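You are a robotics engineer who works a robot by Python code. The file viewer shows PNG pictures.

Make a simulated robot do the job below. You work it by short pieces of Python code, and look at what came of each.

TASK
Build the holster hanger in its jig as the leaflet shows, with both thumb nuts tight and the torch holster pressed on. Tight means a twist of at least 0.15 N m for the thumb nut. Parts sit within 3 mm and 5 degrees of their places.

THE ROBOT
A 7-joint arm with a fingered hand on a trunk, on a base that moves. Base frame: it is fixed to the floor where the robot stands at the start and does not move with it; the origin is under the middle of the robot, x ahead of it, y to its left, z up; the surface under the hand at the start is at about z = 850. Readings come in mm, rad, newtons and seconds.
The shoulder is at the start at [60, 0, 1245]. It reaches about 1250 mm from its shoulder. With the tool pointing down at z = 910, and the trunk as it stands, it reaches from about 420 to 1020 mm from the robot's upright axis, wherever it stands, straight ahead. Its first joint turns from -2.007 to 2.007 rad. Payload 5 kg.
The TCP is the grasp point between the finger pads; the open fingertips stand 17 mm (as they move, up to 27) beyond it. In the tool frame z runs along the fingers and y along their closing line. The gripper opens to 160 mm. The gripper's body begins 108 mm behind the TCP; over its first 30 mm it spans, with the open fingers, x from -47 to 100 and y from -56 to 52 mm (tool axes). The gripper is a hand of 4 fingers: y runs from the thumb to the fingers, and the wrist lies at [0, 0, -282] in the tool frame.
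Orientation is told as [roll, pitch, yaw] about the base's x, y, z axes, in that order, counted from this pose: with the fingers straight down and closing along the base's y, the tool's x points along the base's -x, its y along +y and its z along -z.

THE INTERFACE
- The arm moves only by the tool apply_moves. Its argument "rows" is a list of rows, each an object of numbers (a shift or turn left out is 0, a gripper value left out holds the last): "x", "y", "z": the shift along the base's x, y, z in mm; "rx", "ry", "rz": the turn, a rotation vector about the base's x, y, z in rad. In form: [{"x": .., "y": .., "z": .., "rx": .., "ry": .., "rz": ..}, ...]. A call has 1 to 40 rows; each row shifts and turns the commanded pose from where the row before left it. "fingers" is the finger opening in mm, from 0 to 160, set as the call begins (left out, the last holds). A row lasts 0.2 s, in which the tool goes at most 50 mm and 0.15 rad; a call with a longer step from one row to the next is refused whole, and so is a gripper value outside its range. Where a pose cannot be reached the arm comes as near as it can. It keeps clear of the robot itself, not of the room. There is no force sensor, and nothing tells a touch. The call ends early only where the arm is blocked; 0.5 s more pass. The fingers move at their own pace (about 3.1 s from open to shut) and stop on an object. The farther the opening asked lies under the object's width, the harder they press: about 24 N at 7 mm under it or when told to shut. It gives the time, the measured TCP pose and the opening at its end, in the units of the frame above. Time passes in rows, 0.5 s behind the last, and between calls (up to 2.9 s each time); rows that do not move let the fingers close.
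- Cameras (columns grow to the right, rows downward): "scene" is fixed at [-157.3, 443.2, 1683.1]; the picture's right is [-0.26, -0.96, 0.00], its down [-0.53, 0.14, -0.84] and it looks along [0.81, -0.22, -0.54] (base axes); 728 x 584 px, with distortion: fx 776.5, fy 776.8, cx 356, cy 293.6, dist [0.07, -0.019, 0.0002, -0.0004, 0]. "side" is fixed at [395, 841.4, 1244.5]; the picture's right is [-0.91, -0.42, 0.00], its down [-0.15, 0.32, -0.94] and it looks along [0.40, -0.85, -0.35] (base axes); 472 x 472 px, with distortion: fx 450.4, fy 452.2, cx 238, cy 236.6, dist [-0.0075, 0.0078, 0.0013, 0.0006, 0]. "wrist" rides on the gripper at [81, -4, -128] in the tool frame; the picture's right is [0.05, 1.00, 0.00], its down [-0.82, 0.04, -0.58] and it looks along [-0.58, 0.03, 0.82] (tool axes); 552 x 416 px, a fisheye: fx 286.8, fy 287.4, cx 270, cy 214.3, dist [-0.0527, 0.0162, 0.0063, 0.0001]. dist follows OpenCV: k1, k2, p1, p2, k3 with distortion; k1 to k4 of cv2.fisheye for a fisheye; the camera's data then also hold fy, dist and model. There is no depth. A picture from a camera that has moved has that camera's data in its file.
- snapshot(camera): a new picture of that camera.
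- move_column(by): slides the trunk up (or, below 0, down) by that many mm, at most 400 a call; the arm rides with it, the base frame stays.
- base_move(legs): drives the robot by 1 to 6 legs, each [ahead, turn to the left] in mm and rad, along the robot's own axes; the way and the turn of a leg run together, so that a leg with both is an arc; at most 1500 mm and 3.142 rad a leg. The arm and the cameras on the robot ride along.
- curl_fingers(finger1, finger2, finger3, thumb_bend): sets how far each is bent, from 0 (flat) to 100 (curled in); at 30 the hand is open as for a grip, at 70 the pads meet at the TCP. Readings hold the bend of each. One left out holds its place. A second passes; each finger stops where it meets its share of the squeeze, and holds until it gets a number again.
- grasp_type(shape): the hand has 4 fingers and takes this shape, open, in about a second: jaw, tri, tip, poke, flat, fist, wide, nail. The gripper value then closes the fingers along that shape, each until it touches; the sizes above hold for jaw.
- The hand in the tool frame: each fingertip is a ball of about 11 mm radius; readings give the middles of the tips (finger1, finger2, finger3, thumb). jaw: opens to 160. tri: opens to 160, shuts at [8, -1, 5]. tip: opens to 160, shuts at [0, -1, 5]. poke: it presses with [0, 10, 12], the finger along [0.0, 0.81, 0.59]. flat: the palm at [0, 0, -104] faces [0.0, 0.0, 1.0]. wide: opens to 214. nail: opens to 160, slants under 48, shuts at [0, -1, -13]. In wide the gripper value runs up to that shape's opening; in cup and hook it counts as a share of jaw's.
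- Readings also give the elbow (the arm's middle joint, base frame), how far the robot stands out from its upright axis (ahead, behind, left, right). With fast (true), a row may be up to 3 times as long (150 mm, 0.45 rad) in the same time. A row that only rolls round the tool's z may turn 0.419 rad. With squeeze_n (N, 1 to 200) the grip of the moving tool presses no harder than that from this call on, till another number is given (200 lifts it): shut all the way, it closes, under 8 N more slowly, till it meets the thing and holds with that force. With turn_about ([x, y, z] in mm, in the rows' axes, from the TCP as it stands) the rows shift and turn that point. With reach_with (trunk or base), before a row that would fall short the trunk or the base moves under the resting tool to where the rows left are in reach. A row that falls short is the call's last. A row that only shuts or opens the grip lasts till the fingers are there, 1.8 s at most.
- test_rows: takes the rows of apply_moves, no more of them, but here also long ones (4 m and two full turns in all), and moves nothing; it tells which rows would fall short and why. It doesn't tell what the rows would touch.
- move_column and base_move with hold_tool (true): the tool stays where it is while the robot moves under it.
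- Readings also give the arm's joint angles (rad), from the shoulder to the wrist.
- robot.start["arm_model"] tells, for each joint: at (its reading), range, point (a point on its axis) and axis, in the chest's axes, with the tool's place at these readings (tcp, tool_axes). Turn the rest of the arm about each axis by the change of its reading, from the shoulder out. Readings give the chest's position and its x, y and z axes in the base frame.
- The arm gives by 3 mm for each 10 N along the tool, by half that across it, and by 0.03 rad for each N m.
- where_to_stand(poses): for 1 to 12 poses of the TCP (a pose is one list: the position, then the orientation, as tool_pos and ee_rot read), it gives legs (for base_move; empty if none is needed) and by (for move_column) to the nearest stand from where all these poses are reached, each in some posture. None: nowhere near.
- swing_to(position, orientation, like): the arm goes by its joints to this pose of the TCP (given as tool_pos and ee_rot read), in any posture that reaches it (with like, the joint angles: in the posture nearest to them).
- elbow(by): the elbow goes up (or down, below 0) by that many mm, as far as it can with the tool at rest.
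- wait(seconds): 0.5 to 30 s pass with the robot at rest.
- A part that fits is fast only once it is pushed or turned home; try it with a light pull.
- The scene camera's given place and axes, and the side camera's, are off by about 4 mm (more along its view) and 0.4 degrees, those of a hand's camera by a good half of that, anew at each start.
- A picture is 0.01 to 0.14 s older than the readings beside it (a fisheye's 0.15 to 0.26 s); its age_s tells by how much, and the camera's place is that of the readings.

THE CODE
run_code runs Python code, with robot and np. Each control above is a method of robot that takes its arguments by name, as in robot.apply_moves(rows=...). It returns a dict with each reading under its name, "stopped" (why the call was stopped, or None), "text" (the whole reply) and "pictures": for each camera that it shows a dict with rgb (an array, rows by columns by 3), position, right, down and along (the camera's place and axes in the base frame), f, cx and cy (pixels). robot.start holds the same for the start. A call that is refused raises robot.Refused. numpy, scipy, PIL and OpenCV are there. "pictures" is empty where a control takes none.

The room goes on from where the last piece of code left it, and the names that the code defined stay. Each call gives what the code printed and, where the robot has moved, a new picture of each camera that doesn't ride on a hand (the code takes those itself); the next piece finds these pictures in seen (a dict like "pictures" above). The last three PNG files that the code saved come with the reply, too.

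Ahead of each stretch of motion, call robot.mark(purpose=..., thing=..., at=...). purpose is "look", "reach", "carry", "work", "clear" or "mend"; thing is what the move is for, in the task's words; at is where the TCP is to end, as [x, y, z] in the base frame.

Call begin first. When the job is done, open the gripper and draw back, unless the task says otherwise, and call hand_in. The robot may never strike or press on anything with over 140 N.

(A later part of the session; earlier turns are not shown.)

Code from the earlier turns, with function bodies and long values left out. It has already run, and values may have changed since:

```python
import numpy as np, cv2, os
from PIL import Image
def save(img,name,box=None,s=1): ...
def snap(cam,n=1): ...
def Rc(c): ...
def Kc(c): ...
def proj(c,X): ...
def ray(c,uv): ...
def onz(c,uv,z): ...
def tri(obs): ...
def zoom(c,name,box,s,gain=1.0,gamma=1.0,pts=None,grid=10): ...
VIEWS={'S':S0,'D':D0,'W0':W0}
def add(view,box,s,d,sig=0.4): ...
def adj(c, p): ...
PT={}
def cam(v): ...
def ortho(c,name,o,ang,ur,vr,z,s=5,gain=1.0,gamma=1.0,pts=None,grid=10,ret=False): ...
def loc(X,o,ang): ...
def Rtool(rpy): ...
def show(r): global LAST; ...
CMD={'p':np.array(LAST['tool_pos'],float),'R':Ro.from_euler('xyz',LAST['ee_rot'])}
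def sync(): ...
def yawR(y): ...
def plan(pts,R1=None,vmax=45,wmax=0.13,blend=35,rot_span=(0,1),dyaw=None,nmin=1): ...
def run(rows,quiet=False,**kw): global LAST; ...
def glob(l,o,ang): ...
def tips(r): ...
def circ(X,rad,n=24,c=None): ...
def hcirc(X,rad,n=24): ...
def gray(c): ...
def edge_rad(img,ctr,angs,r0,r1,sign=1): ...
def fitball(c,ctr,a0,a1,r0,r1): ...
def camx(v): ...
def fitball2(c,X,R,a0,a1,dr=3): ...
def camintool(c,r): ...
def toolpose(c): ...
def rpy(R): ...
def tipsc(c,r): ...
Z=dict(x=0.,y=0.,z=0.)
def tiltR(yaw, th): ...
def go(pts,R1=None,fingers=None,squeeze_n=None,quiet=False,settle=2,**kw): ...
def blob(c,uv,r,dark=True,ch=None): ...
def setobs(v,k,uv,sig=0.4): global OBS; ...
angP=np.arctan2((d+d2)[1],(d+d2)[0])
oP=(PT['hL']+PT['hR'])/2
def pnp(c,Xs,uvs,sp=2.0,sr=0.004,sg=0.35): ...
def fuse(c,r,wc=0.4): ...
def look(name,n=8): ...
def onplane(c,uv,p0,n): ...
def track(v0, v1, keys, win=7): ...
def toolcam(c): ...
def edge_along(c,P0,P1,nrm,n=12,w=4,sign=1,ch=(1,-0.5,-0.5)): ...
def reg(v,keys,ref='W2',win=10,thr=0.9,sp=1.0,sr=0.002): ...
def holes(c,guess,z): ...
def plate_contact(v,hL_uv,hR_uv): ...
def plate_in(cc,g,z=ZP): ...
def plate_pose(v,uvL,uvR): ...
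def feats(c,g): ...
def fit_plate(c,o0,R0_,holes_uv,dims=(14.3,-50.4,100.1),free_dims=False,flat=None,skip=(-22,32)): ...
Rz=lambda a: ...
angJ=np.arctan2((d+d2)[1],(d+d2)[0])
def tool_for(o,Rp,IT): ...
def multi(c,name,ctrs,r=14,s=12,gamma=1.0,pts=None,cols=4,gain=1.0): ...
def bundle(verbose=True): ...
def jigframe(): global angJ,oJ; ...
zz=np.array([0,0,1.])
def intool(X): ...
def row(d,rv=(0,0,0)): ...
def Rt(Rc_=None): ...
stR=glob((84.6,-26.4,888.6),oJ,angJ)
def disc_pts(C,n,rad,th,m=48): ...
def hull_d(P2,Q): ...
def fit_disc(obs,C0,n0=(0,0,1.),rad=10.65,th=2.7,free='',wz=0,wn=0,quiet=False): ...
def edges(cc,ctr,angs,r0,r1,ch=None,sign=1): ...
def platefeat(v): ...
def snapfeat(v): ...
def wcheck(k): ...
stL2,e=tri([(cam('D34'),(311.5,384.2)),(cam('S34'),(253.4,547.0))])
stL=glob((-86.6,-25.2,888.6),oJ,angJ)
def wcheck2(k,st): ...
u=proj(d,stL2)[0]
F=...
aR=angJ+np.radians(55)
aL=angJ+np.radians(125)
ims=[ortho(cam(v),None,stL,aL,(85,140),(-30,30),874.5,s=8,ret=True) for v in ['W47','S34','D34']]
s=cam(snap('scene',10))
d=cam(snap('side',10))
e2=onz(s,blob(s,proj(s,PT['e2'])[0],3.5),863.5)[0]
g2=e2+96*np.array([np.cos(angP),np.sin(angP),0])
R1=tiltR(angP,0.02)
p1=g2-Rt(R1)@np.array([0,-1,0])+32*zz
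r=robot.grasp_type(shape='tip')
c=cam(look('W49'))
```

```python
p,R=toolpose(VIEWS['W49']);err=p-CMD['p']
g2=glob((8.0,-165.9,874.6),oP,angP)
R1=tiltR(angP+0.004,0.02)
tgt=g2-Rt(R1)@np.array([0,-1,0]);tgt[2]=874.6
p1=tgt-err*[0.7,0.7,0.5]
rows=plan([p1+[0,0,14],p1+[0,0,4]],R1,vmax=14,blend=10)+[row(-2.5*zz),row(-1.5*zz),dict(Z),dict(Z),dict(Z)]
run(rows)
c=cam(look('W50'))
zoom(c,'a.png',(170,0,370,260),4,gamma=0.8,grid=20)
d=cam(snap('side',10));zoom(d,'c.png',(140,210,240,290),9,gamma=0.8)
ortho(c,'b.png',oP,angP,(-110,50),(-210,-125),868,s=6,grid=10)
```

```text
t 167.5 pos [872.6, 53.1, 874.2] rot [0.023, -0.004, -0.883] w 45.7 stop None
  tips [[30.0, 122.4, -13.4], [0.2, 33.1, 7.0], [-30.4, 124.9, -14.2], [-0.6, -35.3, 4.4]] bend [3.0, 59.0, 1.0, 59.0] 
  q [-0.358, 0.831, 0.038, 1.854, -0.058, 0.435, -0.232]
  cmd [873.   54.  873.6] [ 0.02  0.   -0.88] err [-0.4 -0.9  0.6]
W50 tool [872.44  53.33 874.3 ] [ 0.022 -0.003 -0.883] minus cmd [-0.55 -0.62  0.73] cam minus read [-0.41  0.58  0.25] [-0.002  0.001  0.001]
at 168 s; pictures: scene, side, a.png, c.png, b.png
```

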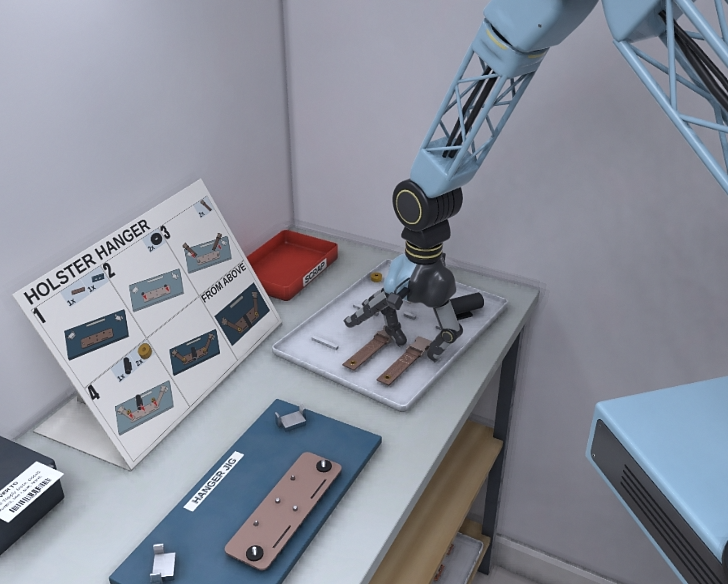

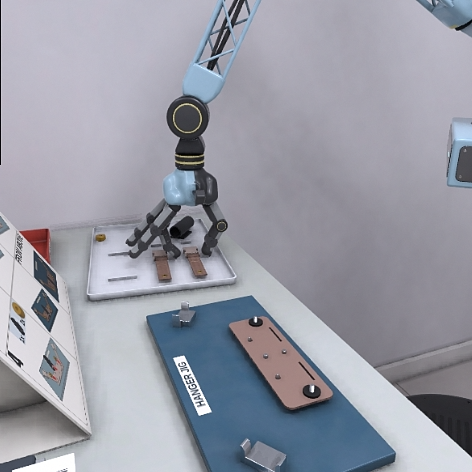

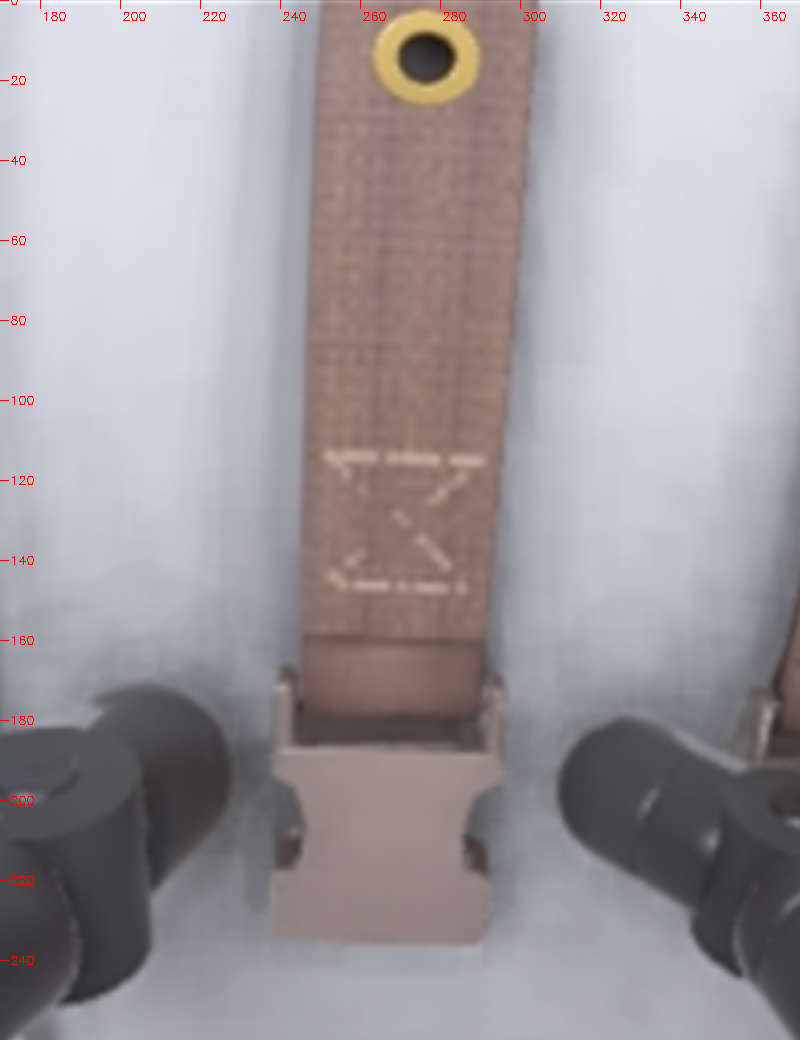

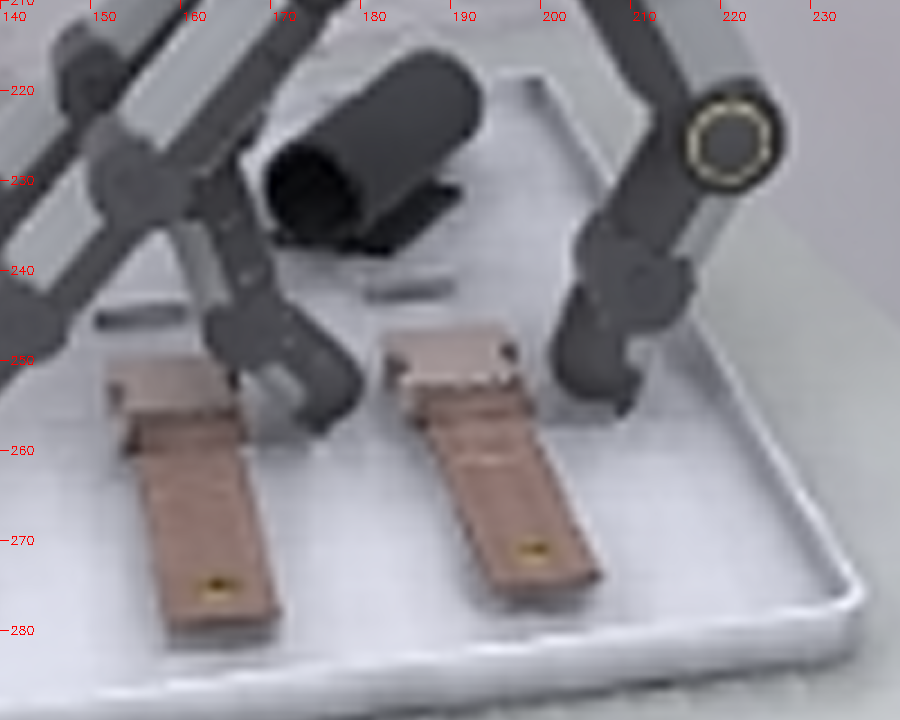

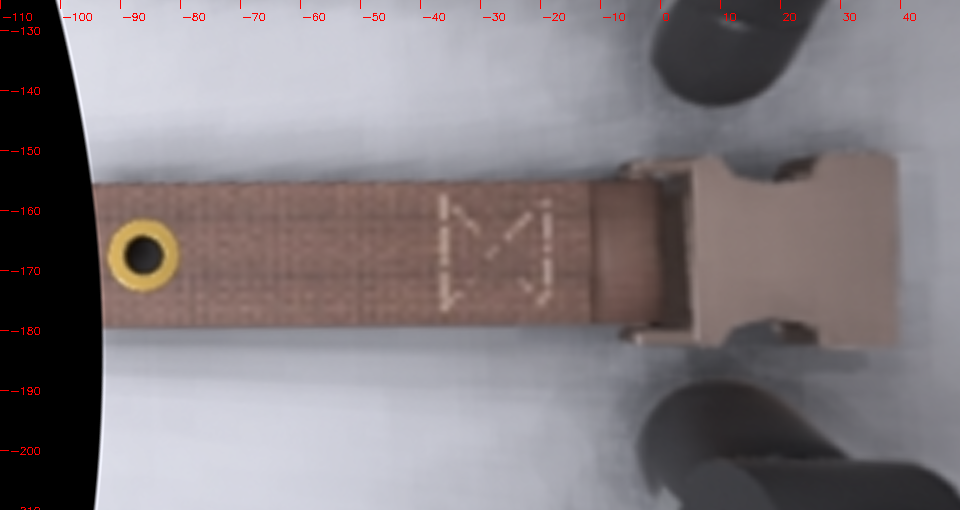

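```python
xT,yT=Rt()[:,0]*[1,1,0],Rt()[:,1]*[1,1,0]
run([row(1.0*xT-0.7*zz-0.5*yT),dict(Z),dict(Z),dict(Z),dict(Z)],fingers=20,squeeze_n=12)
c=cam(look('W51'))
zoom(c,'a.png',(170,0,370,260),4,gamma=0.8,grid=20)
d=cam(snap('side',10));zoom(d,'c.png',(140,210,240,290),9,gamma=0.8)
```

```text
t 169.0 pos [871.6, 53.8, 874.0] rot [0.023, -0.004, -0.883] w 29.7 stop None
  tips [[29.9, 107.9, -2.9], [-0.2, 24.5, 5.8], [-30.4, 107.2, -1.4], [-0.1, -25.8, 3.7]] bend [17.0, 64.0, 17.0, 63.0] 
  q [-0.36, 0.831, 0.038, 1.857, -0.058, 0.435, -0.23]
  cmd [872.   54.4 872.9] [ 0.02  0.   -0.88] err [-0.4 -0.6  1.1]
W51 tool [871.12  53.63 873.94] [ 0.022 -0.003 -0.882] minus cmd [-0.85 -0.78  1.08] cam minus read [-1.2  -0.43 -0.14] [-0.001  0.001  0.002]
at 169 s; pictures: scene, side, a.png, c.png
```

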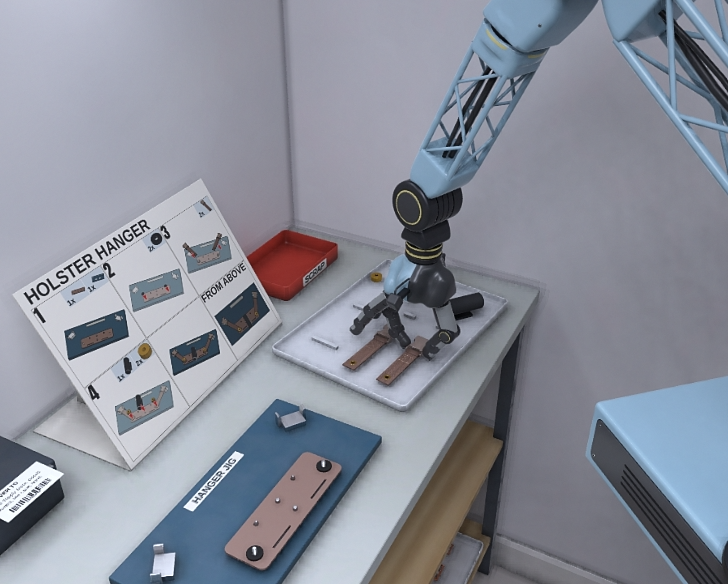

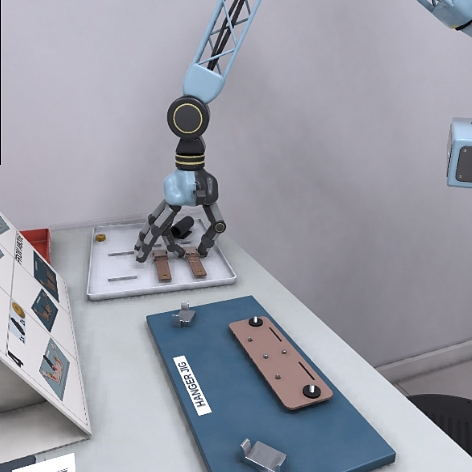

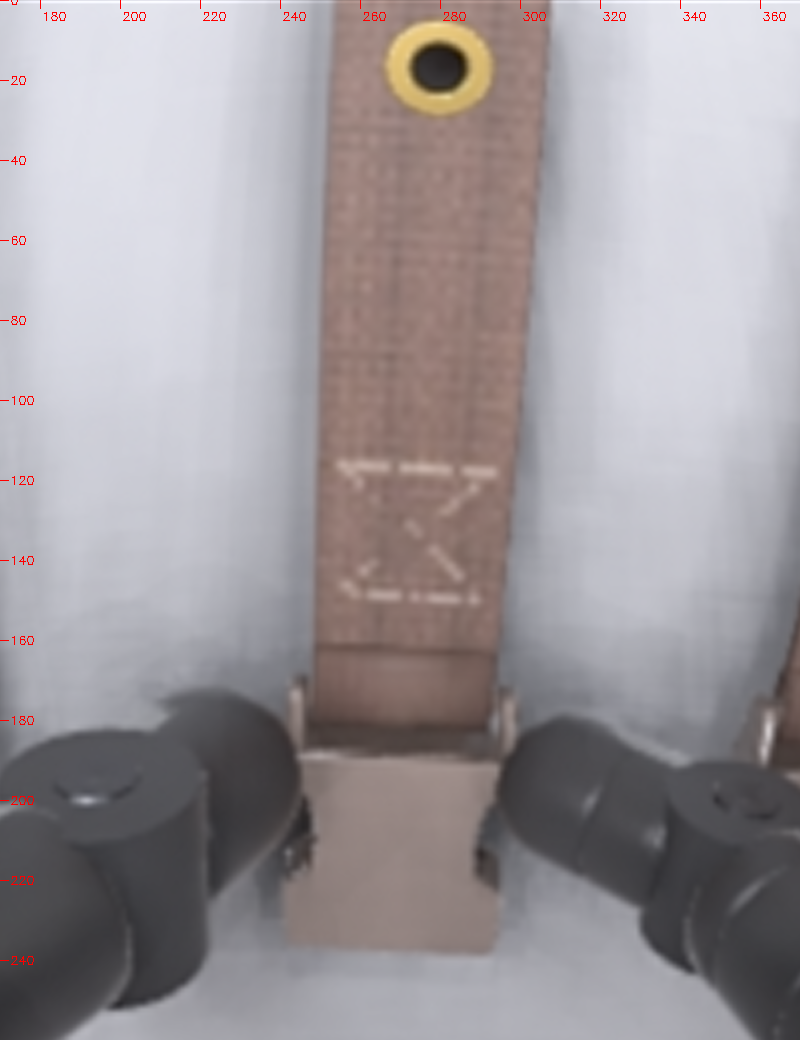

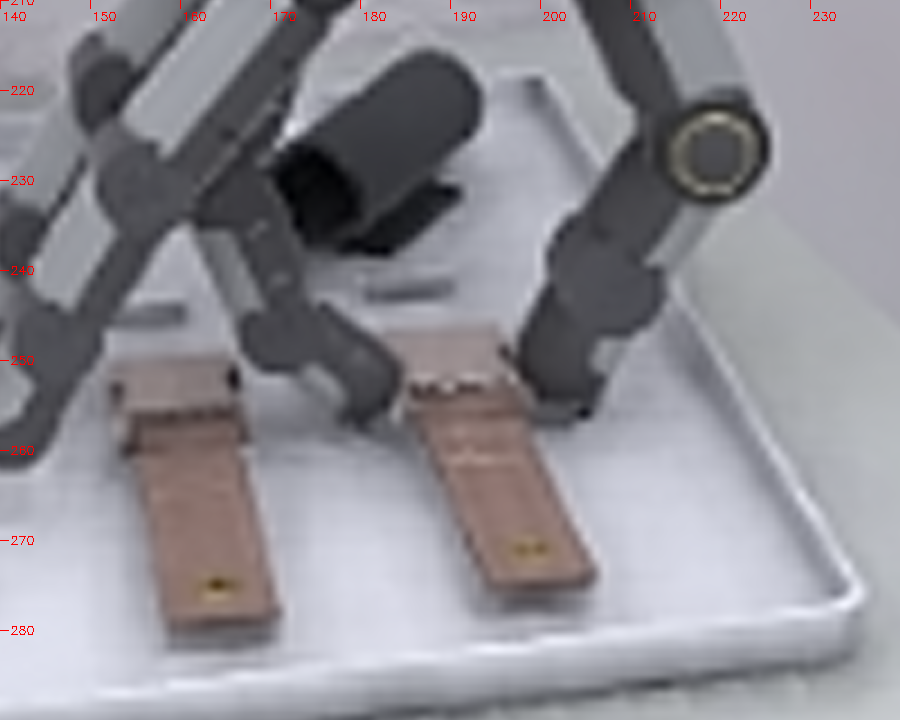

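```python
gL=stL+94*np.array([np.cos(aL),np.sin(aL),0]);gL[2]=893.5
robot.mark(purpose='carry',thing='strap',at=list(map(float,gL)))
run([row(3*zz),row(7*zz),row(10*zz),row(12*zz),row(8*zz),dict(Z),dict(Z)])
c=cam(look('W52'))
zoom(c,'a.png',(170,0,370,260),4,gamma=0.8,grid=20)
VIEWS['D52']=snap('side',12);VIEWS['S52']=snap('scene',12)
d=cam('D52');zoom(d,'c.png',(140,200,240,290),9,gamma=0.8)
s=cam('S52');zoom(s,'b.png',(340,300,460,400),8,gamma=0.8)
```

```text
t 170.9 pos [871.5, 53.3, 912.0] rot [0.023, -0.004, -0.883] w 19.8 stop None
  tips [[30.2, 108.1, -2.7], [1.1, 18.3, 5.1], [-30.1, 109.4, -2.1], [0.4, -20.8, 3.1]] bend [15.0, 67.0, 16.0, 65.0] 
  q [-0.354, 0.763, 0.044, 1.869, -0.056, 0.489, -0.232]
  cmd [872.   54.4 912.9] [ 0.02  0.   -0.88] err [-0.5 -1.1 -0.9]
W52 tool [871.57  53.47 912.55] [ 0.023 -0.004 -0.882] minus cmd [-0.4  -0.94 -0.32] cam minus read [0.18 0.41 1.36] [-0.001 -0.     0.002]
at 171 s; pictures: scene, side, a.png, c.png, b.png
```

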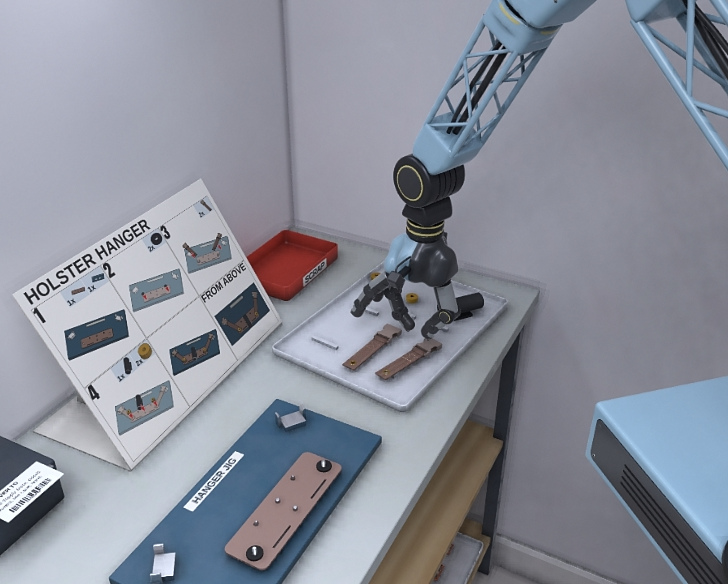

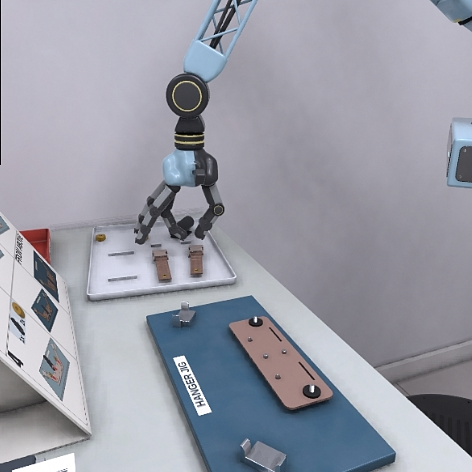

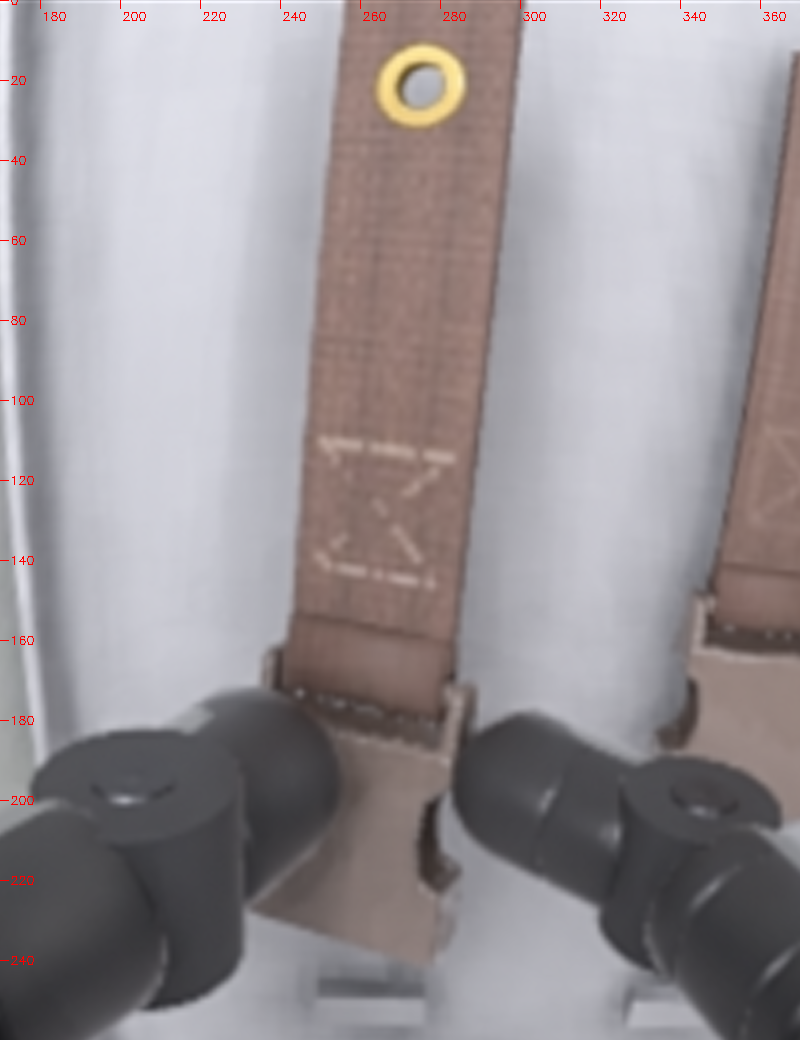

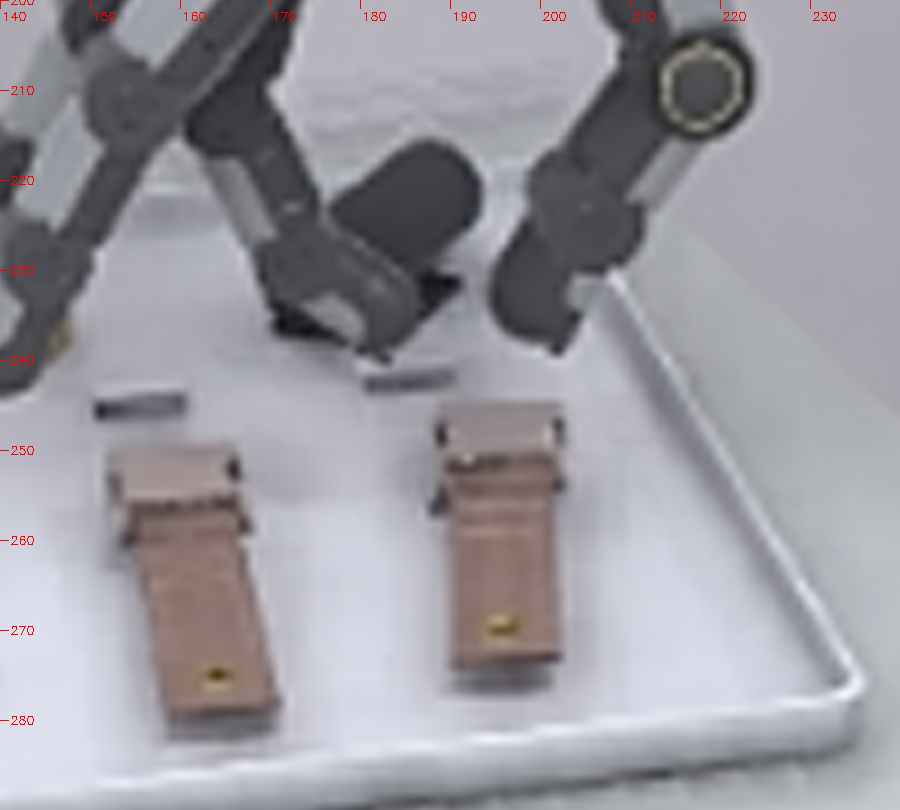

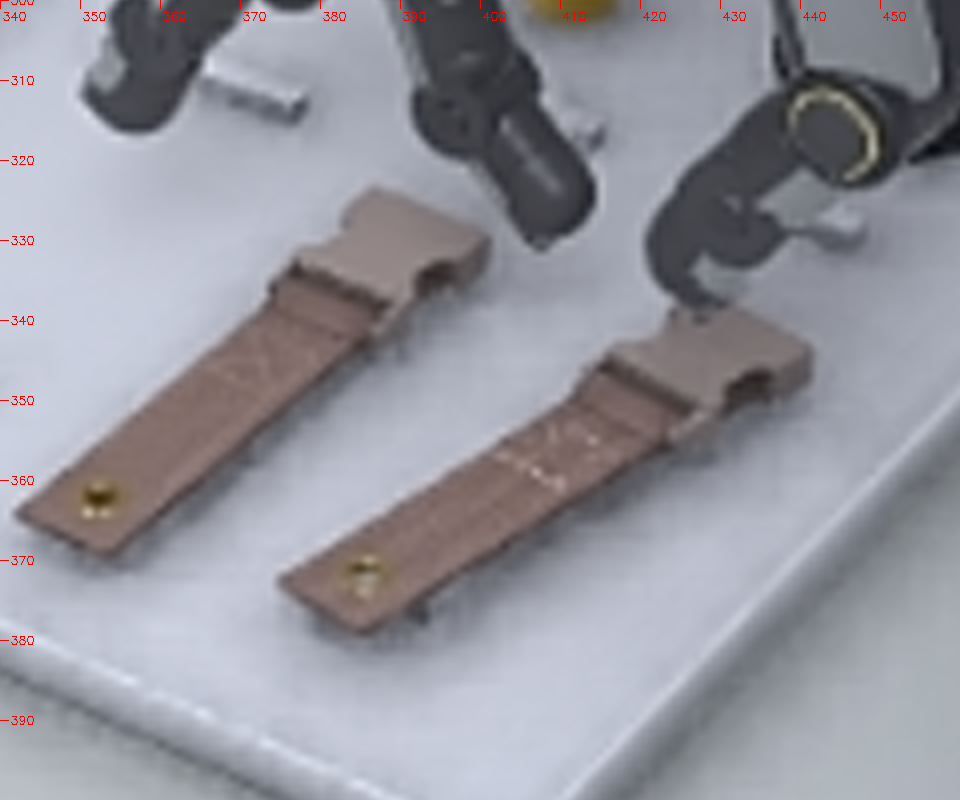

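```python
robot.mark(purpose='mend',thing='strap',at=list(map(float,glob((-18,-172,858),oP,angP))))
r=robot.grasp_type(shape='nail');show(r)
c=cam(look('W53'))
zoom(c,'a.png',(0,0,552,416),2,gamma=0.8,grid=50)
ortho(c,'b.png',oP,angP,(-130,70),(-240,-70),863,s=5,grid=10)
VIEWS['D53']=snap('side',16);VIEWS['S53']=snap('scene',16)
s=cam('S53');zoom(s,'c.png',(335,320,450,395),9,gamma=0.8)
```

```text
t 171.8 pos [871.4, 53.3, 912.0] rot [0.023, -0.004, -0.883] w 158.8 stop None
  tips [[29.9, 123.2, -14.5], [-0.6, 87.0, 6.9], [-29.4, 123.9, -13.5], [0.2, -88.6, 5.5]] bend [2.0, 32.0, 1.0, 32.0] 
  q [-0.354, 0.763, 0.044, 1.869, -0.056, 0.489, -0.232]
W53 tool [871.47  53.46 912.54] [ 0.023 -0.004 -0.882] minus cmd [-0.5  -0.94 -0.32] cam minus read [0.16 0.41 1.36] [-0.001 -0.     0.002]
at 172 s; pictures: scene, side, a.png, b.png, c.png
```

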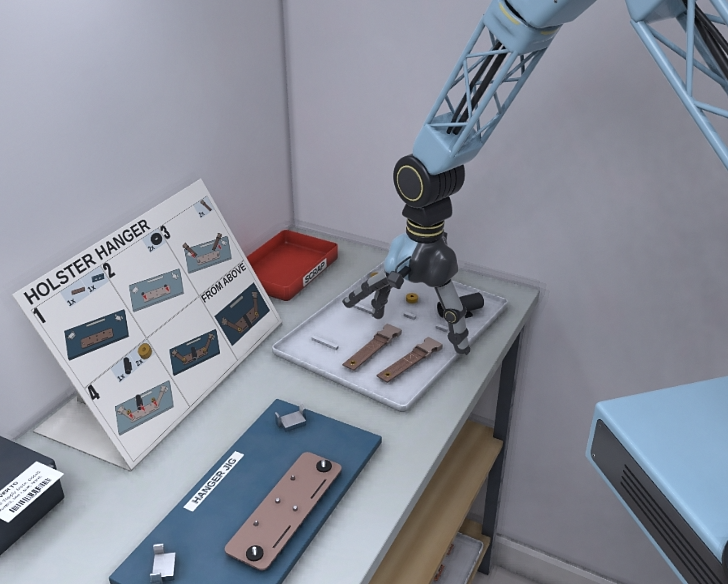

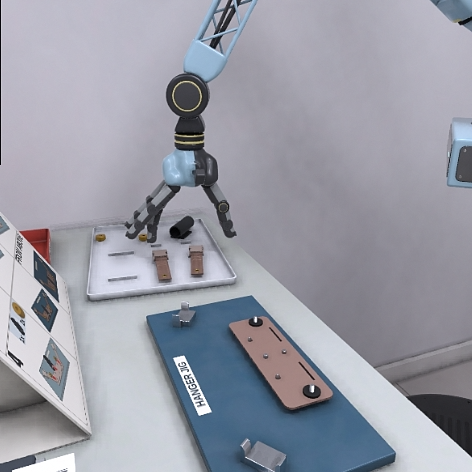

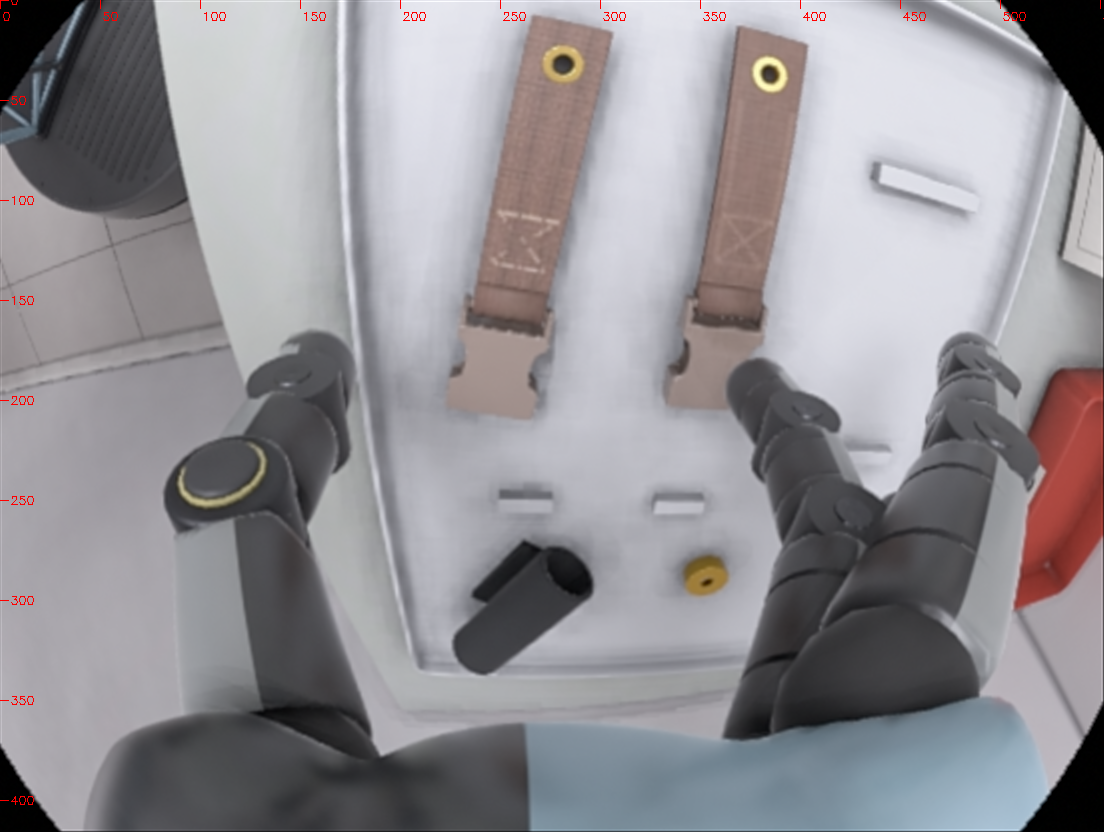

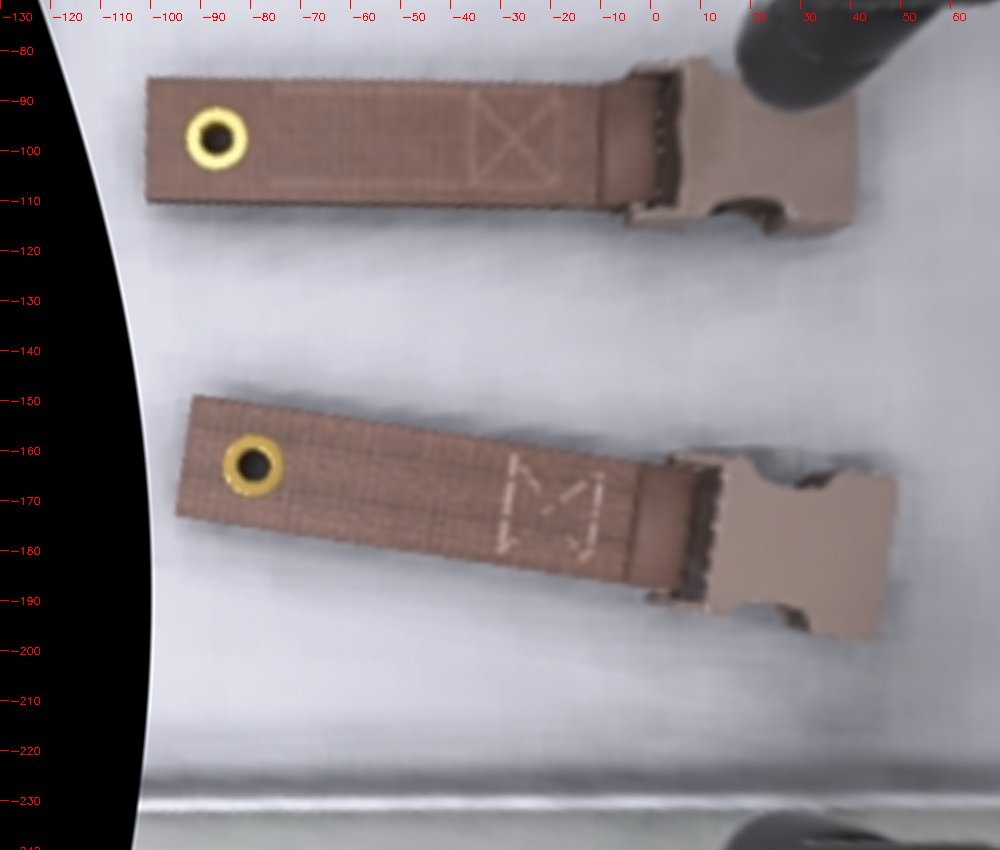

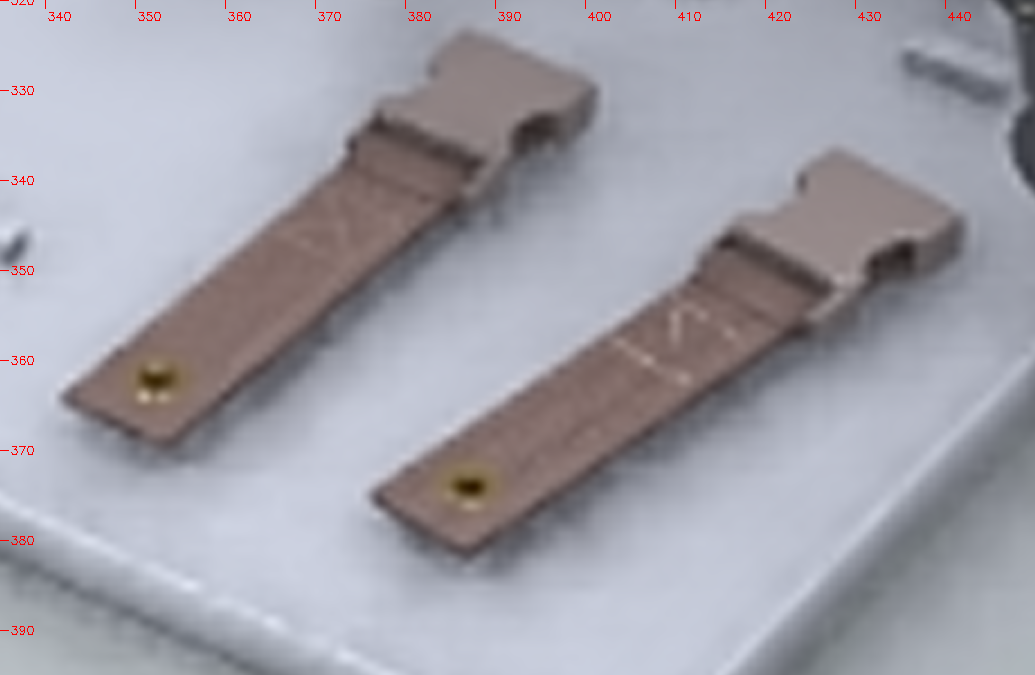

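```python
s=cam('S53');d=cam('D53');c=cam('W53')
print('rib?',loc(onz(cam('S52'),(392.5,376.5),856)[0],oP,angP))
zoom(d,'a.png',(145,238,210,285),14,gamma=0.9,grid=5)
zoom(cam('W32'),'b.png',(330,225,420,350),7,gamma=0.7)
for nm,o in {'e2':[(c,blob(c,(281.5,32),8)),(s,(387.2,374.0))],'e1':[(c,blob(c,(385,37),8)),(s,(352.4,362.1))],
 'end a':[(c,(305.8,16)),(s,(376.2,375.0))],'end b':[(c,(266.6,7.4)),(s,(386.9,381.0))],
 'rear a':[(c,(266.6,208.8)),(s,(427.8,336.3))],'rear b':[(c,(224,203.4)),(s,(441.8,343.3))]}.items():
    X,e=tri(o);print(nm,loc(X,oP,angP).round(1),e)
zoom(c,'c.png',(200,0,330,220),4.5,gamma=0.9)
```

```text
rib? [ -72.688 -168.779  856.   ]
e2 [ -79.6 -162.8  863. ] [array([ 0.45, -0.19]), array([ 0.2 , -0.06])]
e1 [-87.  -96.7 862.8] [array([ 1.26, -0.04]), array([0.45, 0.16])]
end a [ -91.6 -148.8  862.2] [array([ 0.64, -0.2 ]), array([ 0.26, -0.02])]
end b [ -95.1 -172.4  862.9] [array([ 0.42, -0.19]), array([ 0.19, -0.06])]
rear a [  46.1 -165.5  867.6] [array([-0.54,  0.7 ]), array([-0.29,  0.11])]
rear b [  42.1 -196.8  868. ] [array([-0.29,  0.48]), array([-0.16,  0.06])]
at 172 s; pictures: a.png, b.png, c.png
```

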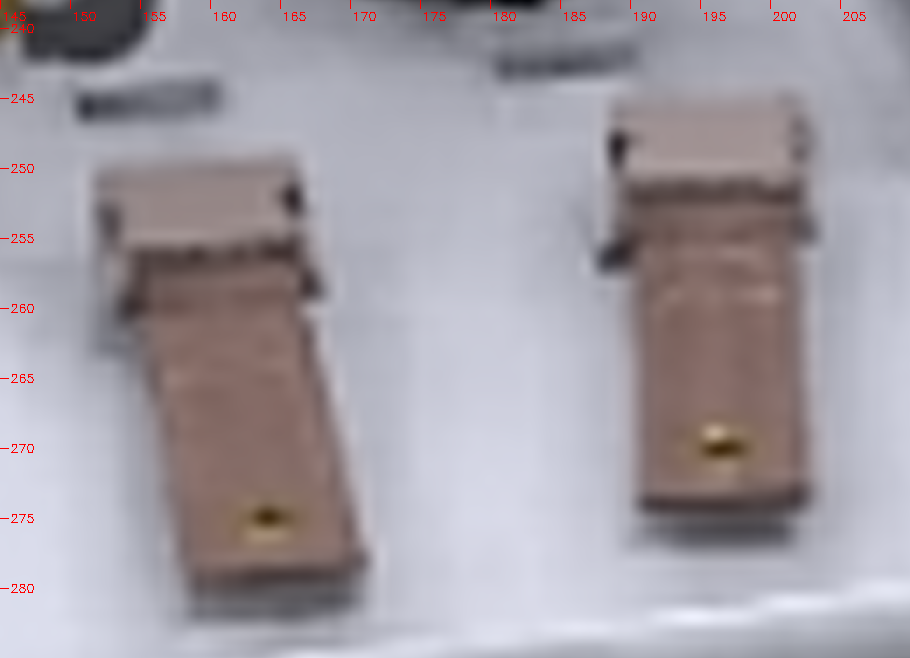

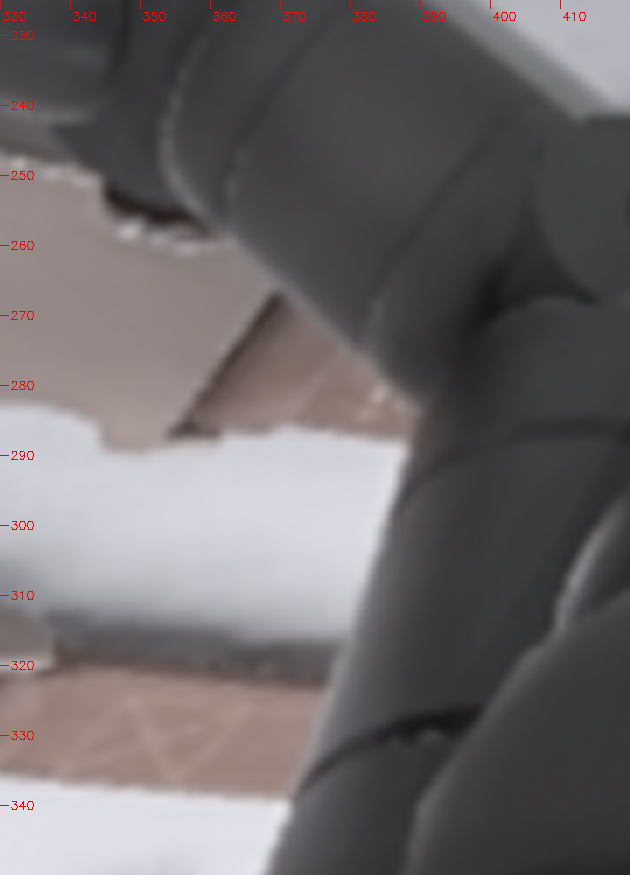

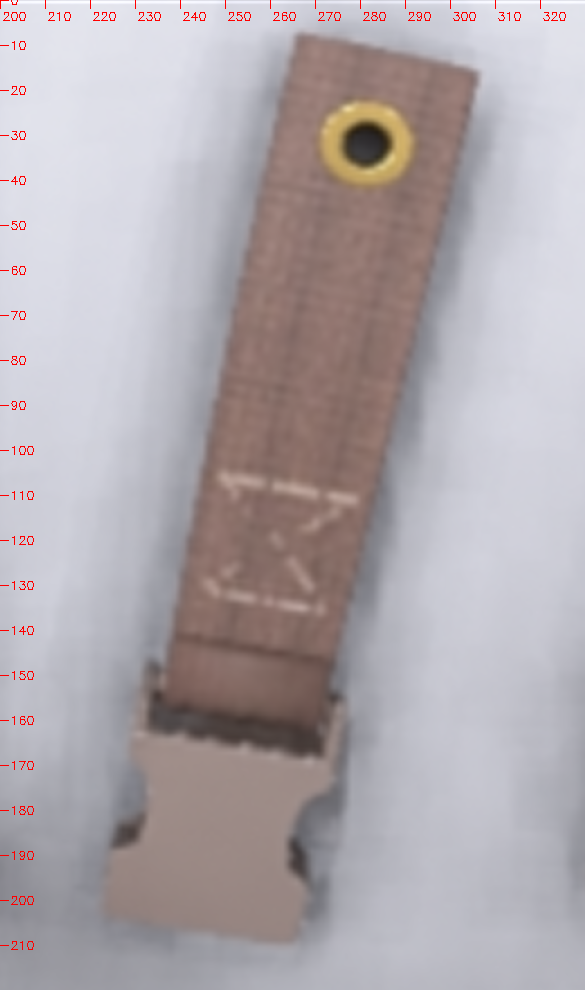

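```python
R1=tiltR(angP-0.012,0.02)
g1=glob((-18.0,-98.0,857.5),oP,angP)
p1=g1-Rt(R1)@np.array([0,-1,0]);p1[2]=872
robot.mark(purpose='reach',thing='strap',at=list(map(float,g1)))
rows=plan([p1+[0,0,30]],R1,nmin=11)+[row(-6*zz),row(-10*zz),row(-9*zz),row(-5*zz)]+[dict(Z)]*3
run(rows,fingers=30)
c=cam(look('W54'))
zoom(c,'a.png',(0,0,552,416),2,gamma=0.8,grid=50)
p,R=toolpose(VIEWS['W54'])
ortho(c,'b.png',oP,angP,(-110,50),(-150,-50),862.5,s=6,grid=10,pts=[p+R@[0,-1,0]])
```

```text
t 175.5 pos [907.2, 118.4, 872.5] rot [0.021, -0.004, -0.891] w 31.3 stop None
  tips [[29.7, 123.8, -14.0], [-0.1, 25.6, -12.0], [-29.4, 123.9, -13.5], [0.3, -28.6, -14.0]] bend [1.0, 67.0, 1.0, 52.0] 
  q [-0.438, 0.901, 0.017, 1.681, -0.026, 0.541, -0.187]
  cmd [908.  118.1 872. ] [ 0.02   0.    -0.896] err [-0.8  0.3  0.5]
W54 tool [906.69 118.19 872.76] [ 0.019 -0.003 -0.891] minus cmd [-1.3   0.11  0.76] cam minus read [-1.28 -0.52  0.64] [-0.003  0.002  0.   ]
at 176 s; pictures: scene, side, a.png, b.png
```

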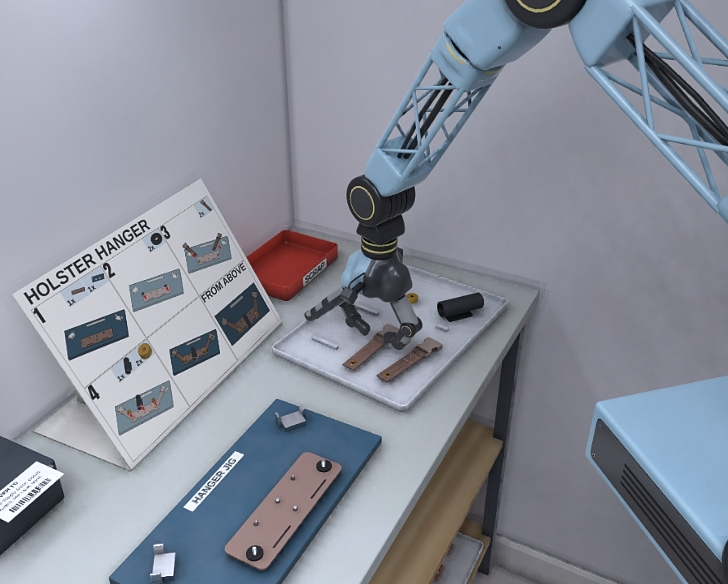

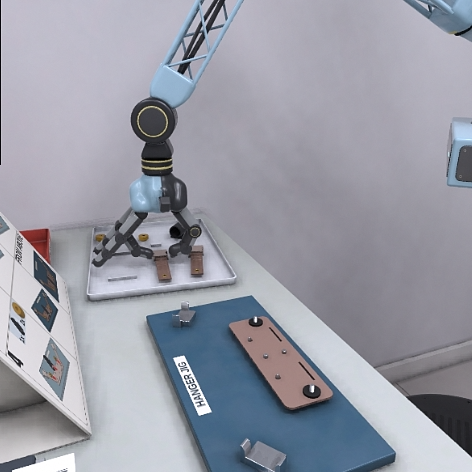

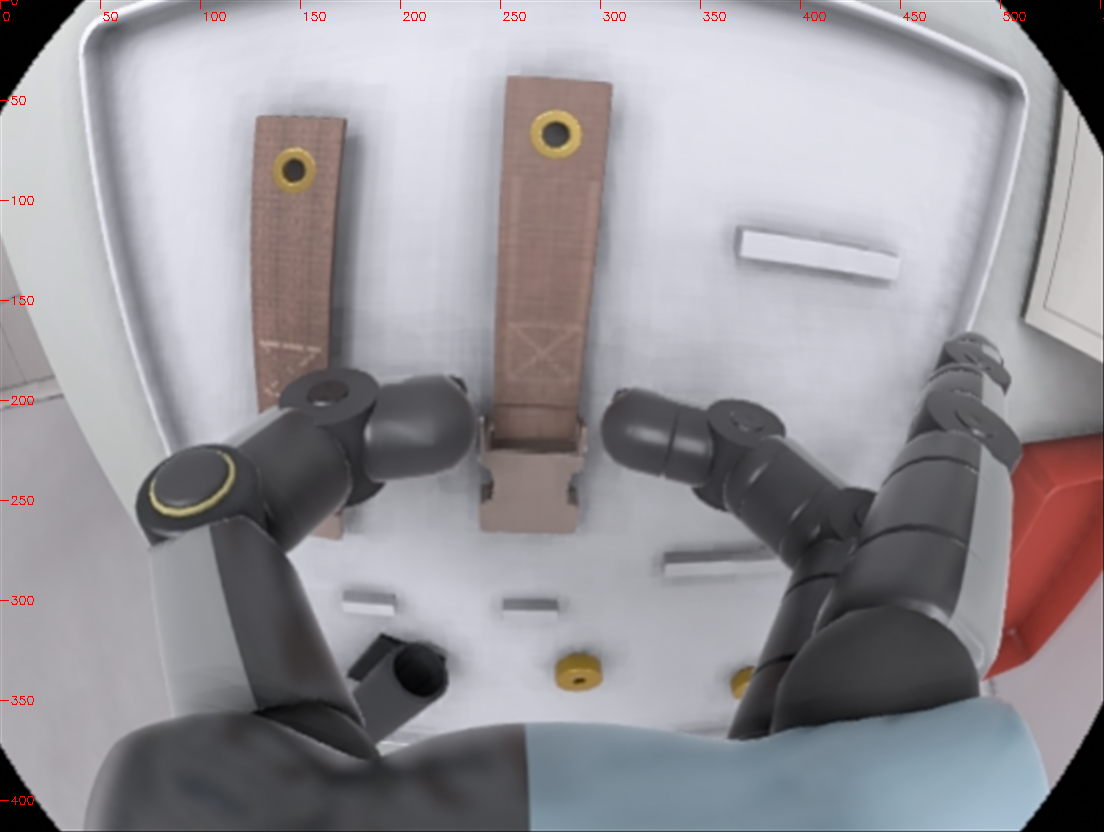

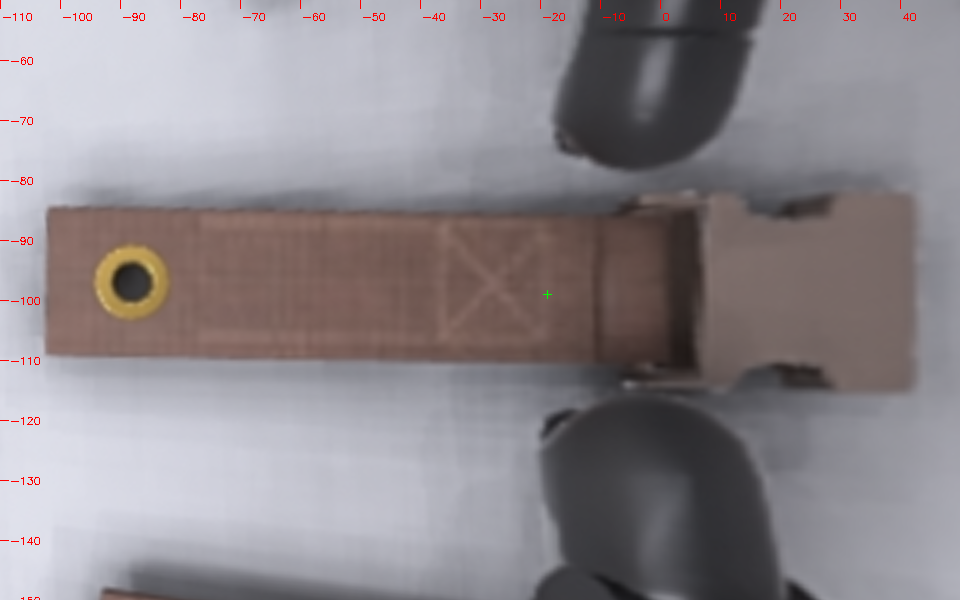

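```python
xT,yT=Rt()[:,0]*[1,1,0],Rt()[:,1]*[1,1,0]
run([row(0.7*yT-4*zz),row(0.4*yT-6*zz),row(-3.5*zz),row(-1.9*zz)]+[dict(Z)]*3)
c=cam(look('W55'))
zoom(c,'a.png',(190,140,350,280),6,gamma=0.8,grid=10)
d=cam(snap('side',16));zoom(d,'c.png',(130,238,200,285),14,gamma=0.8)
```

```text
t 177.0 pos [907.1, 120.2, 856.2] rot [0.021, -0.004, -0.891] w 31.3 stop None
  tips [[29.7, 123.8, -14.0], [-0.1, 25.6, -12.0], [-29.4, 123.9, -13.5], [0.3, -28.6, -14.0]] bend [1.0, 67.0, 1.0, 52.0] 
  q [-0.44, 0.929, 0.017, 1.67, -0.026, 0.524, -0.185]
  cmd [908.8 118.8 856.6] [ 0.02   0.    -0.896] err [-1.7  1.4 -0.4]
W55 tool [907.   119.64 856.53] [ 0.02  -0.003 -0.89 ] minus cmd [-1.85  0.87 -0.07] cam minus read [-0.26 -1.4   0.83] [-0.002  0.001  0.001]
at 177 s; pictures: scene, side, a.png, c.png
```

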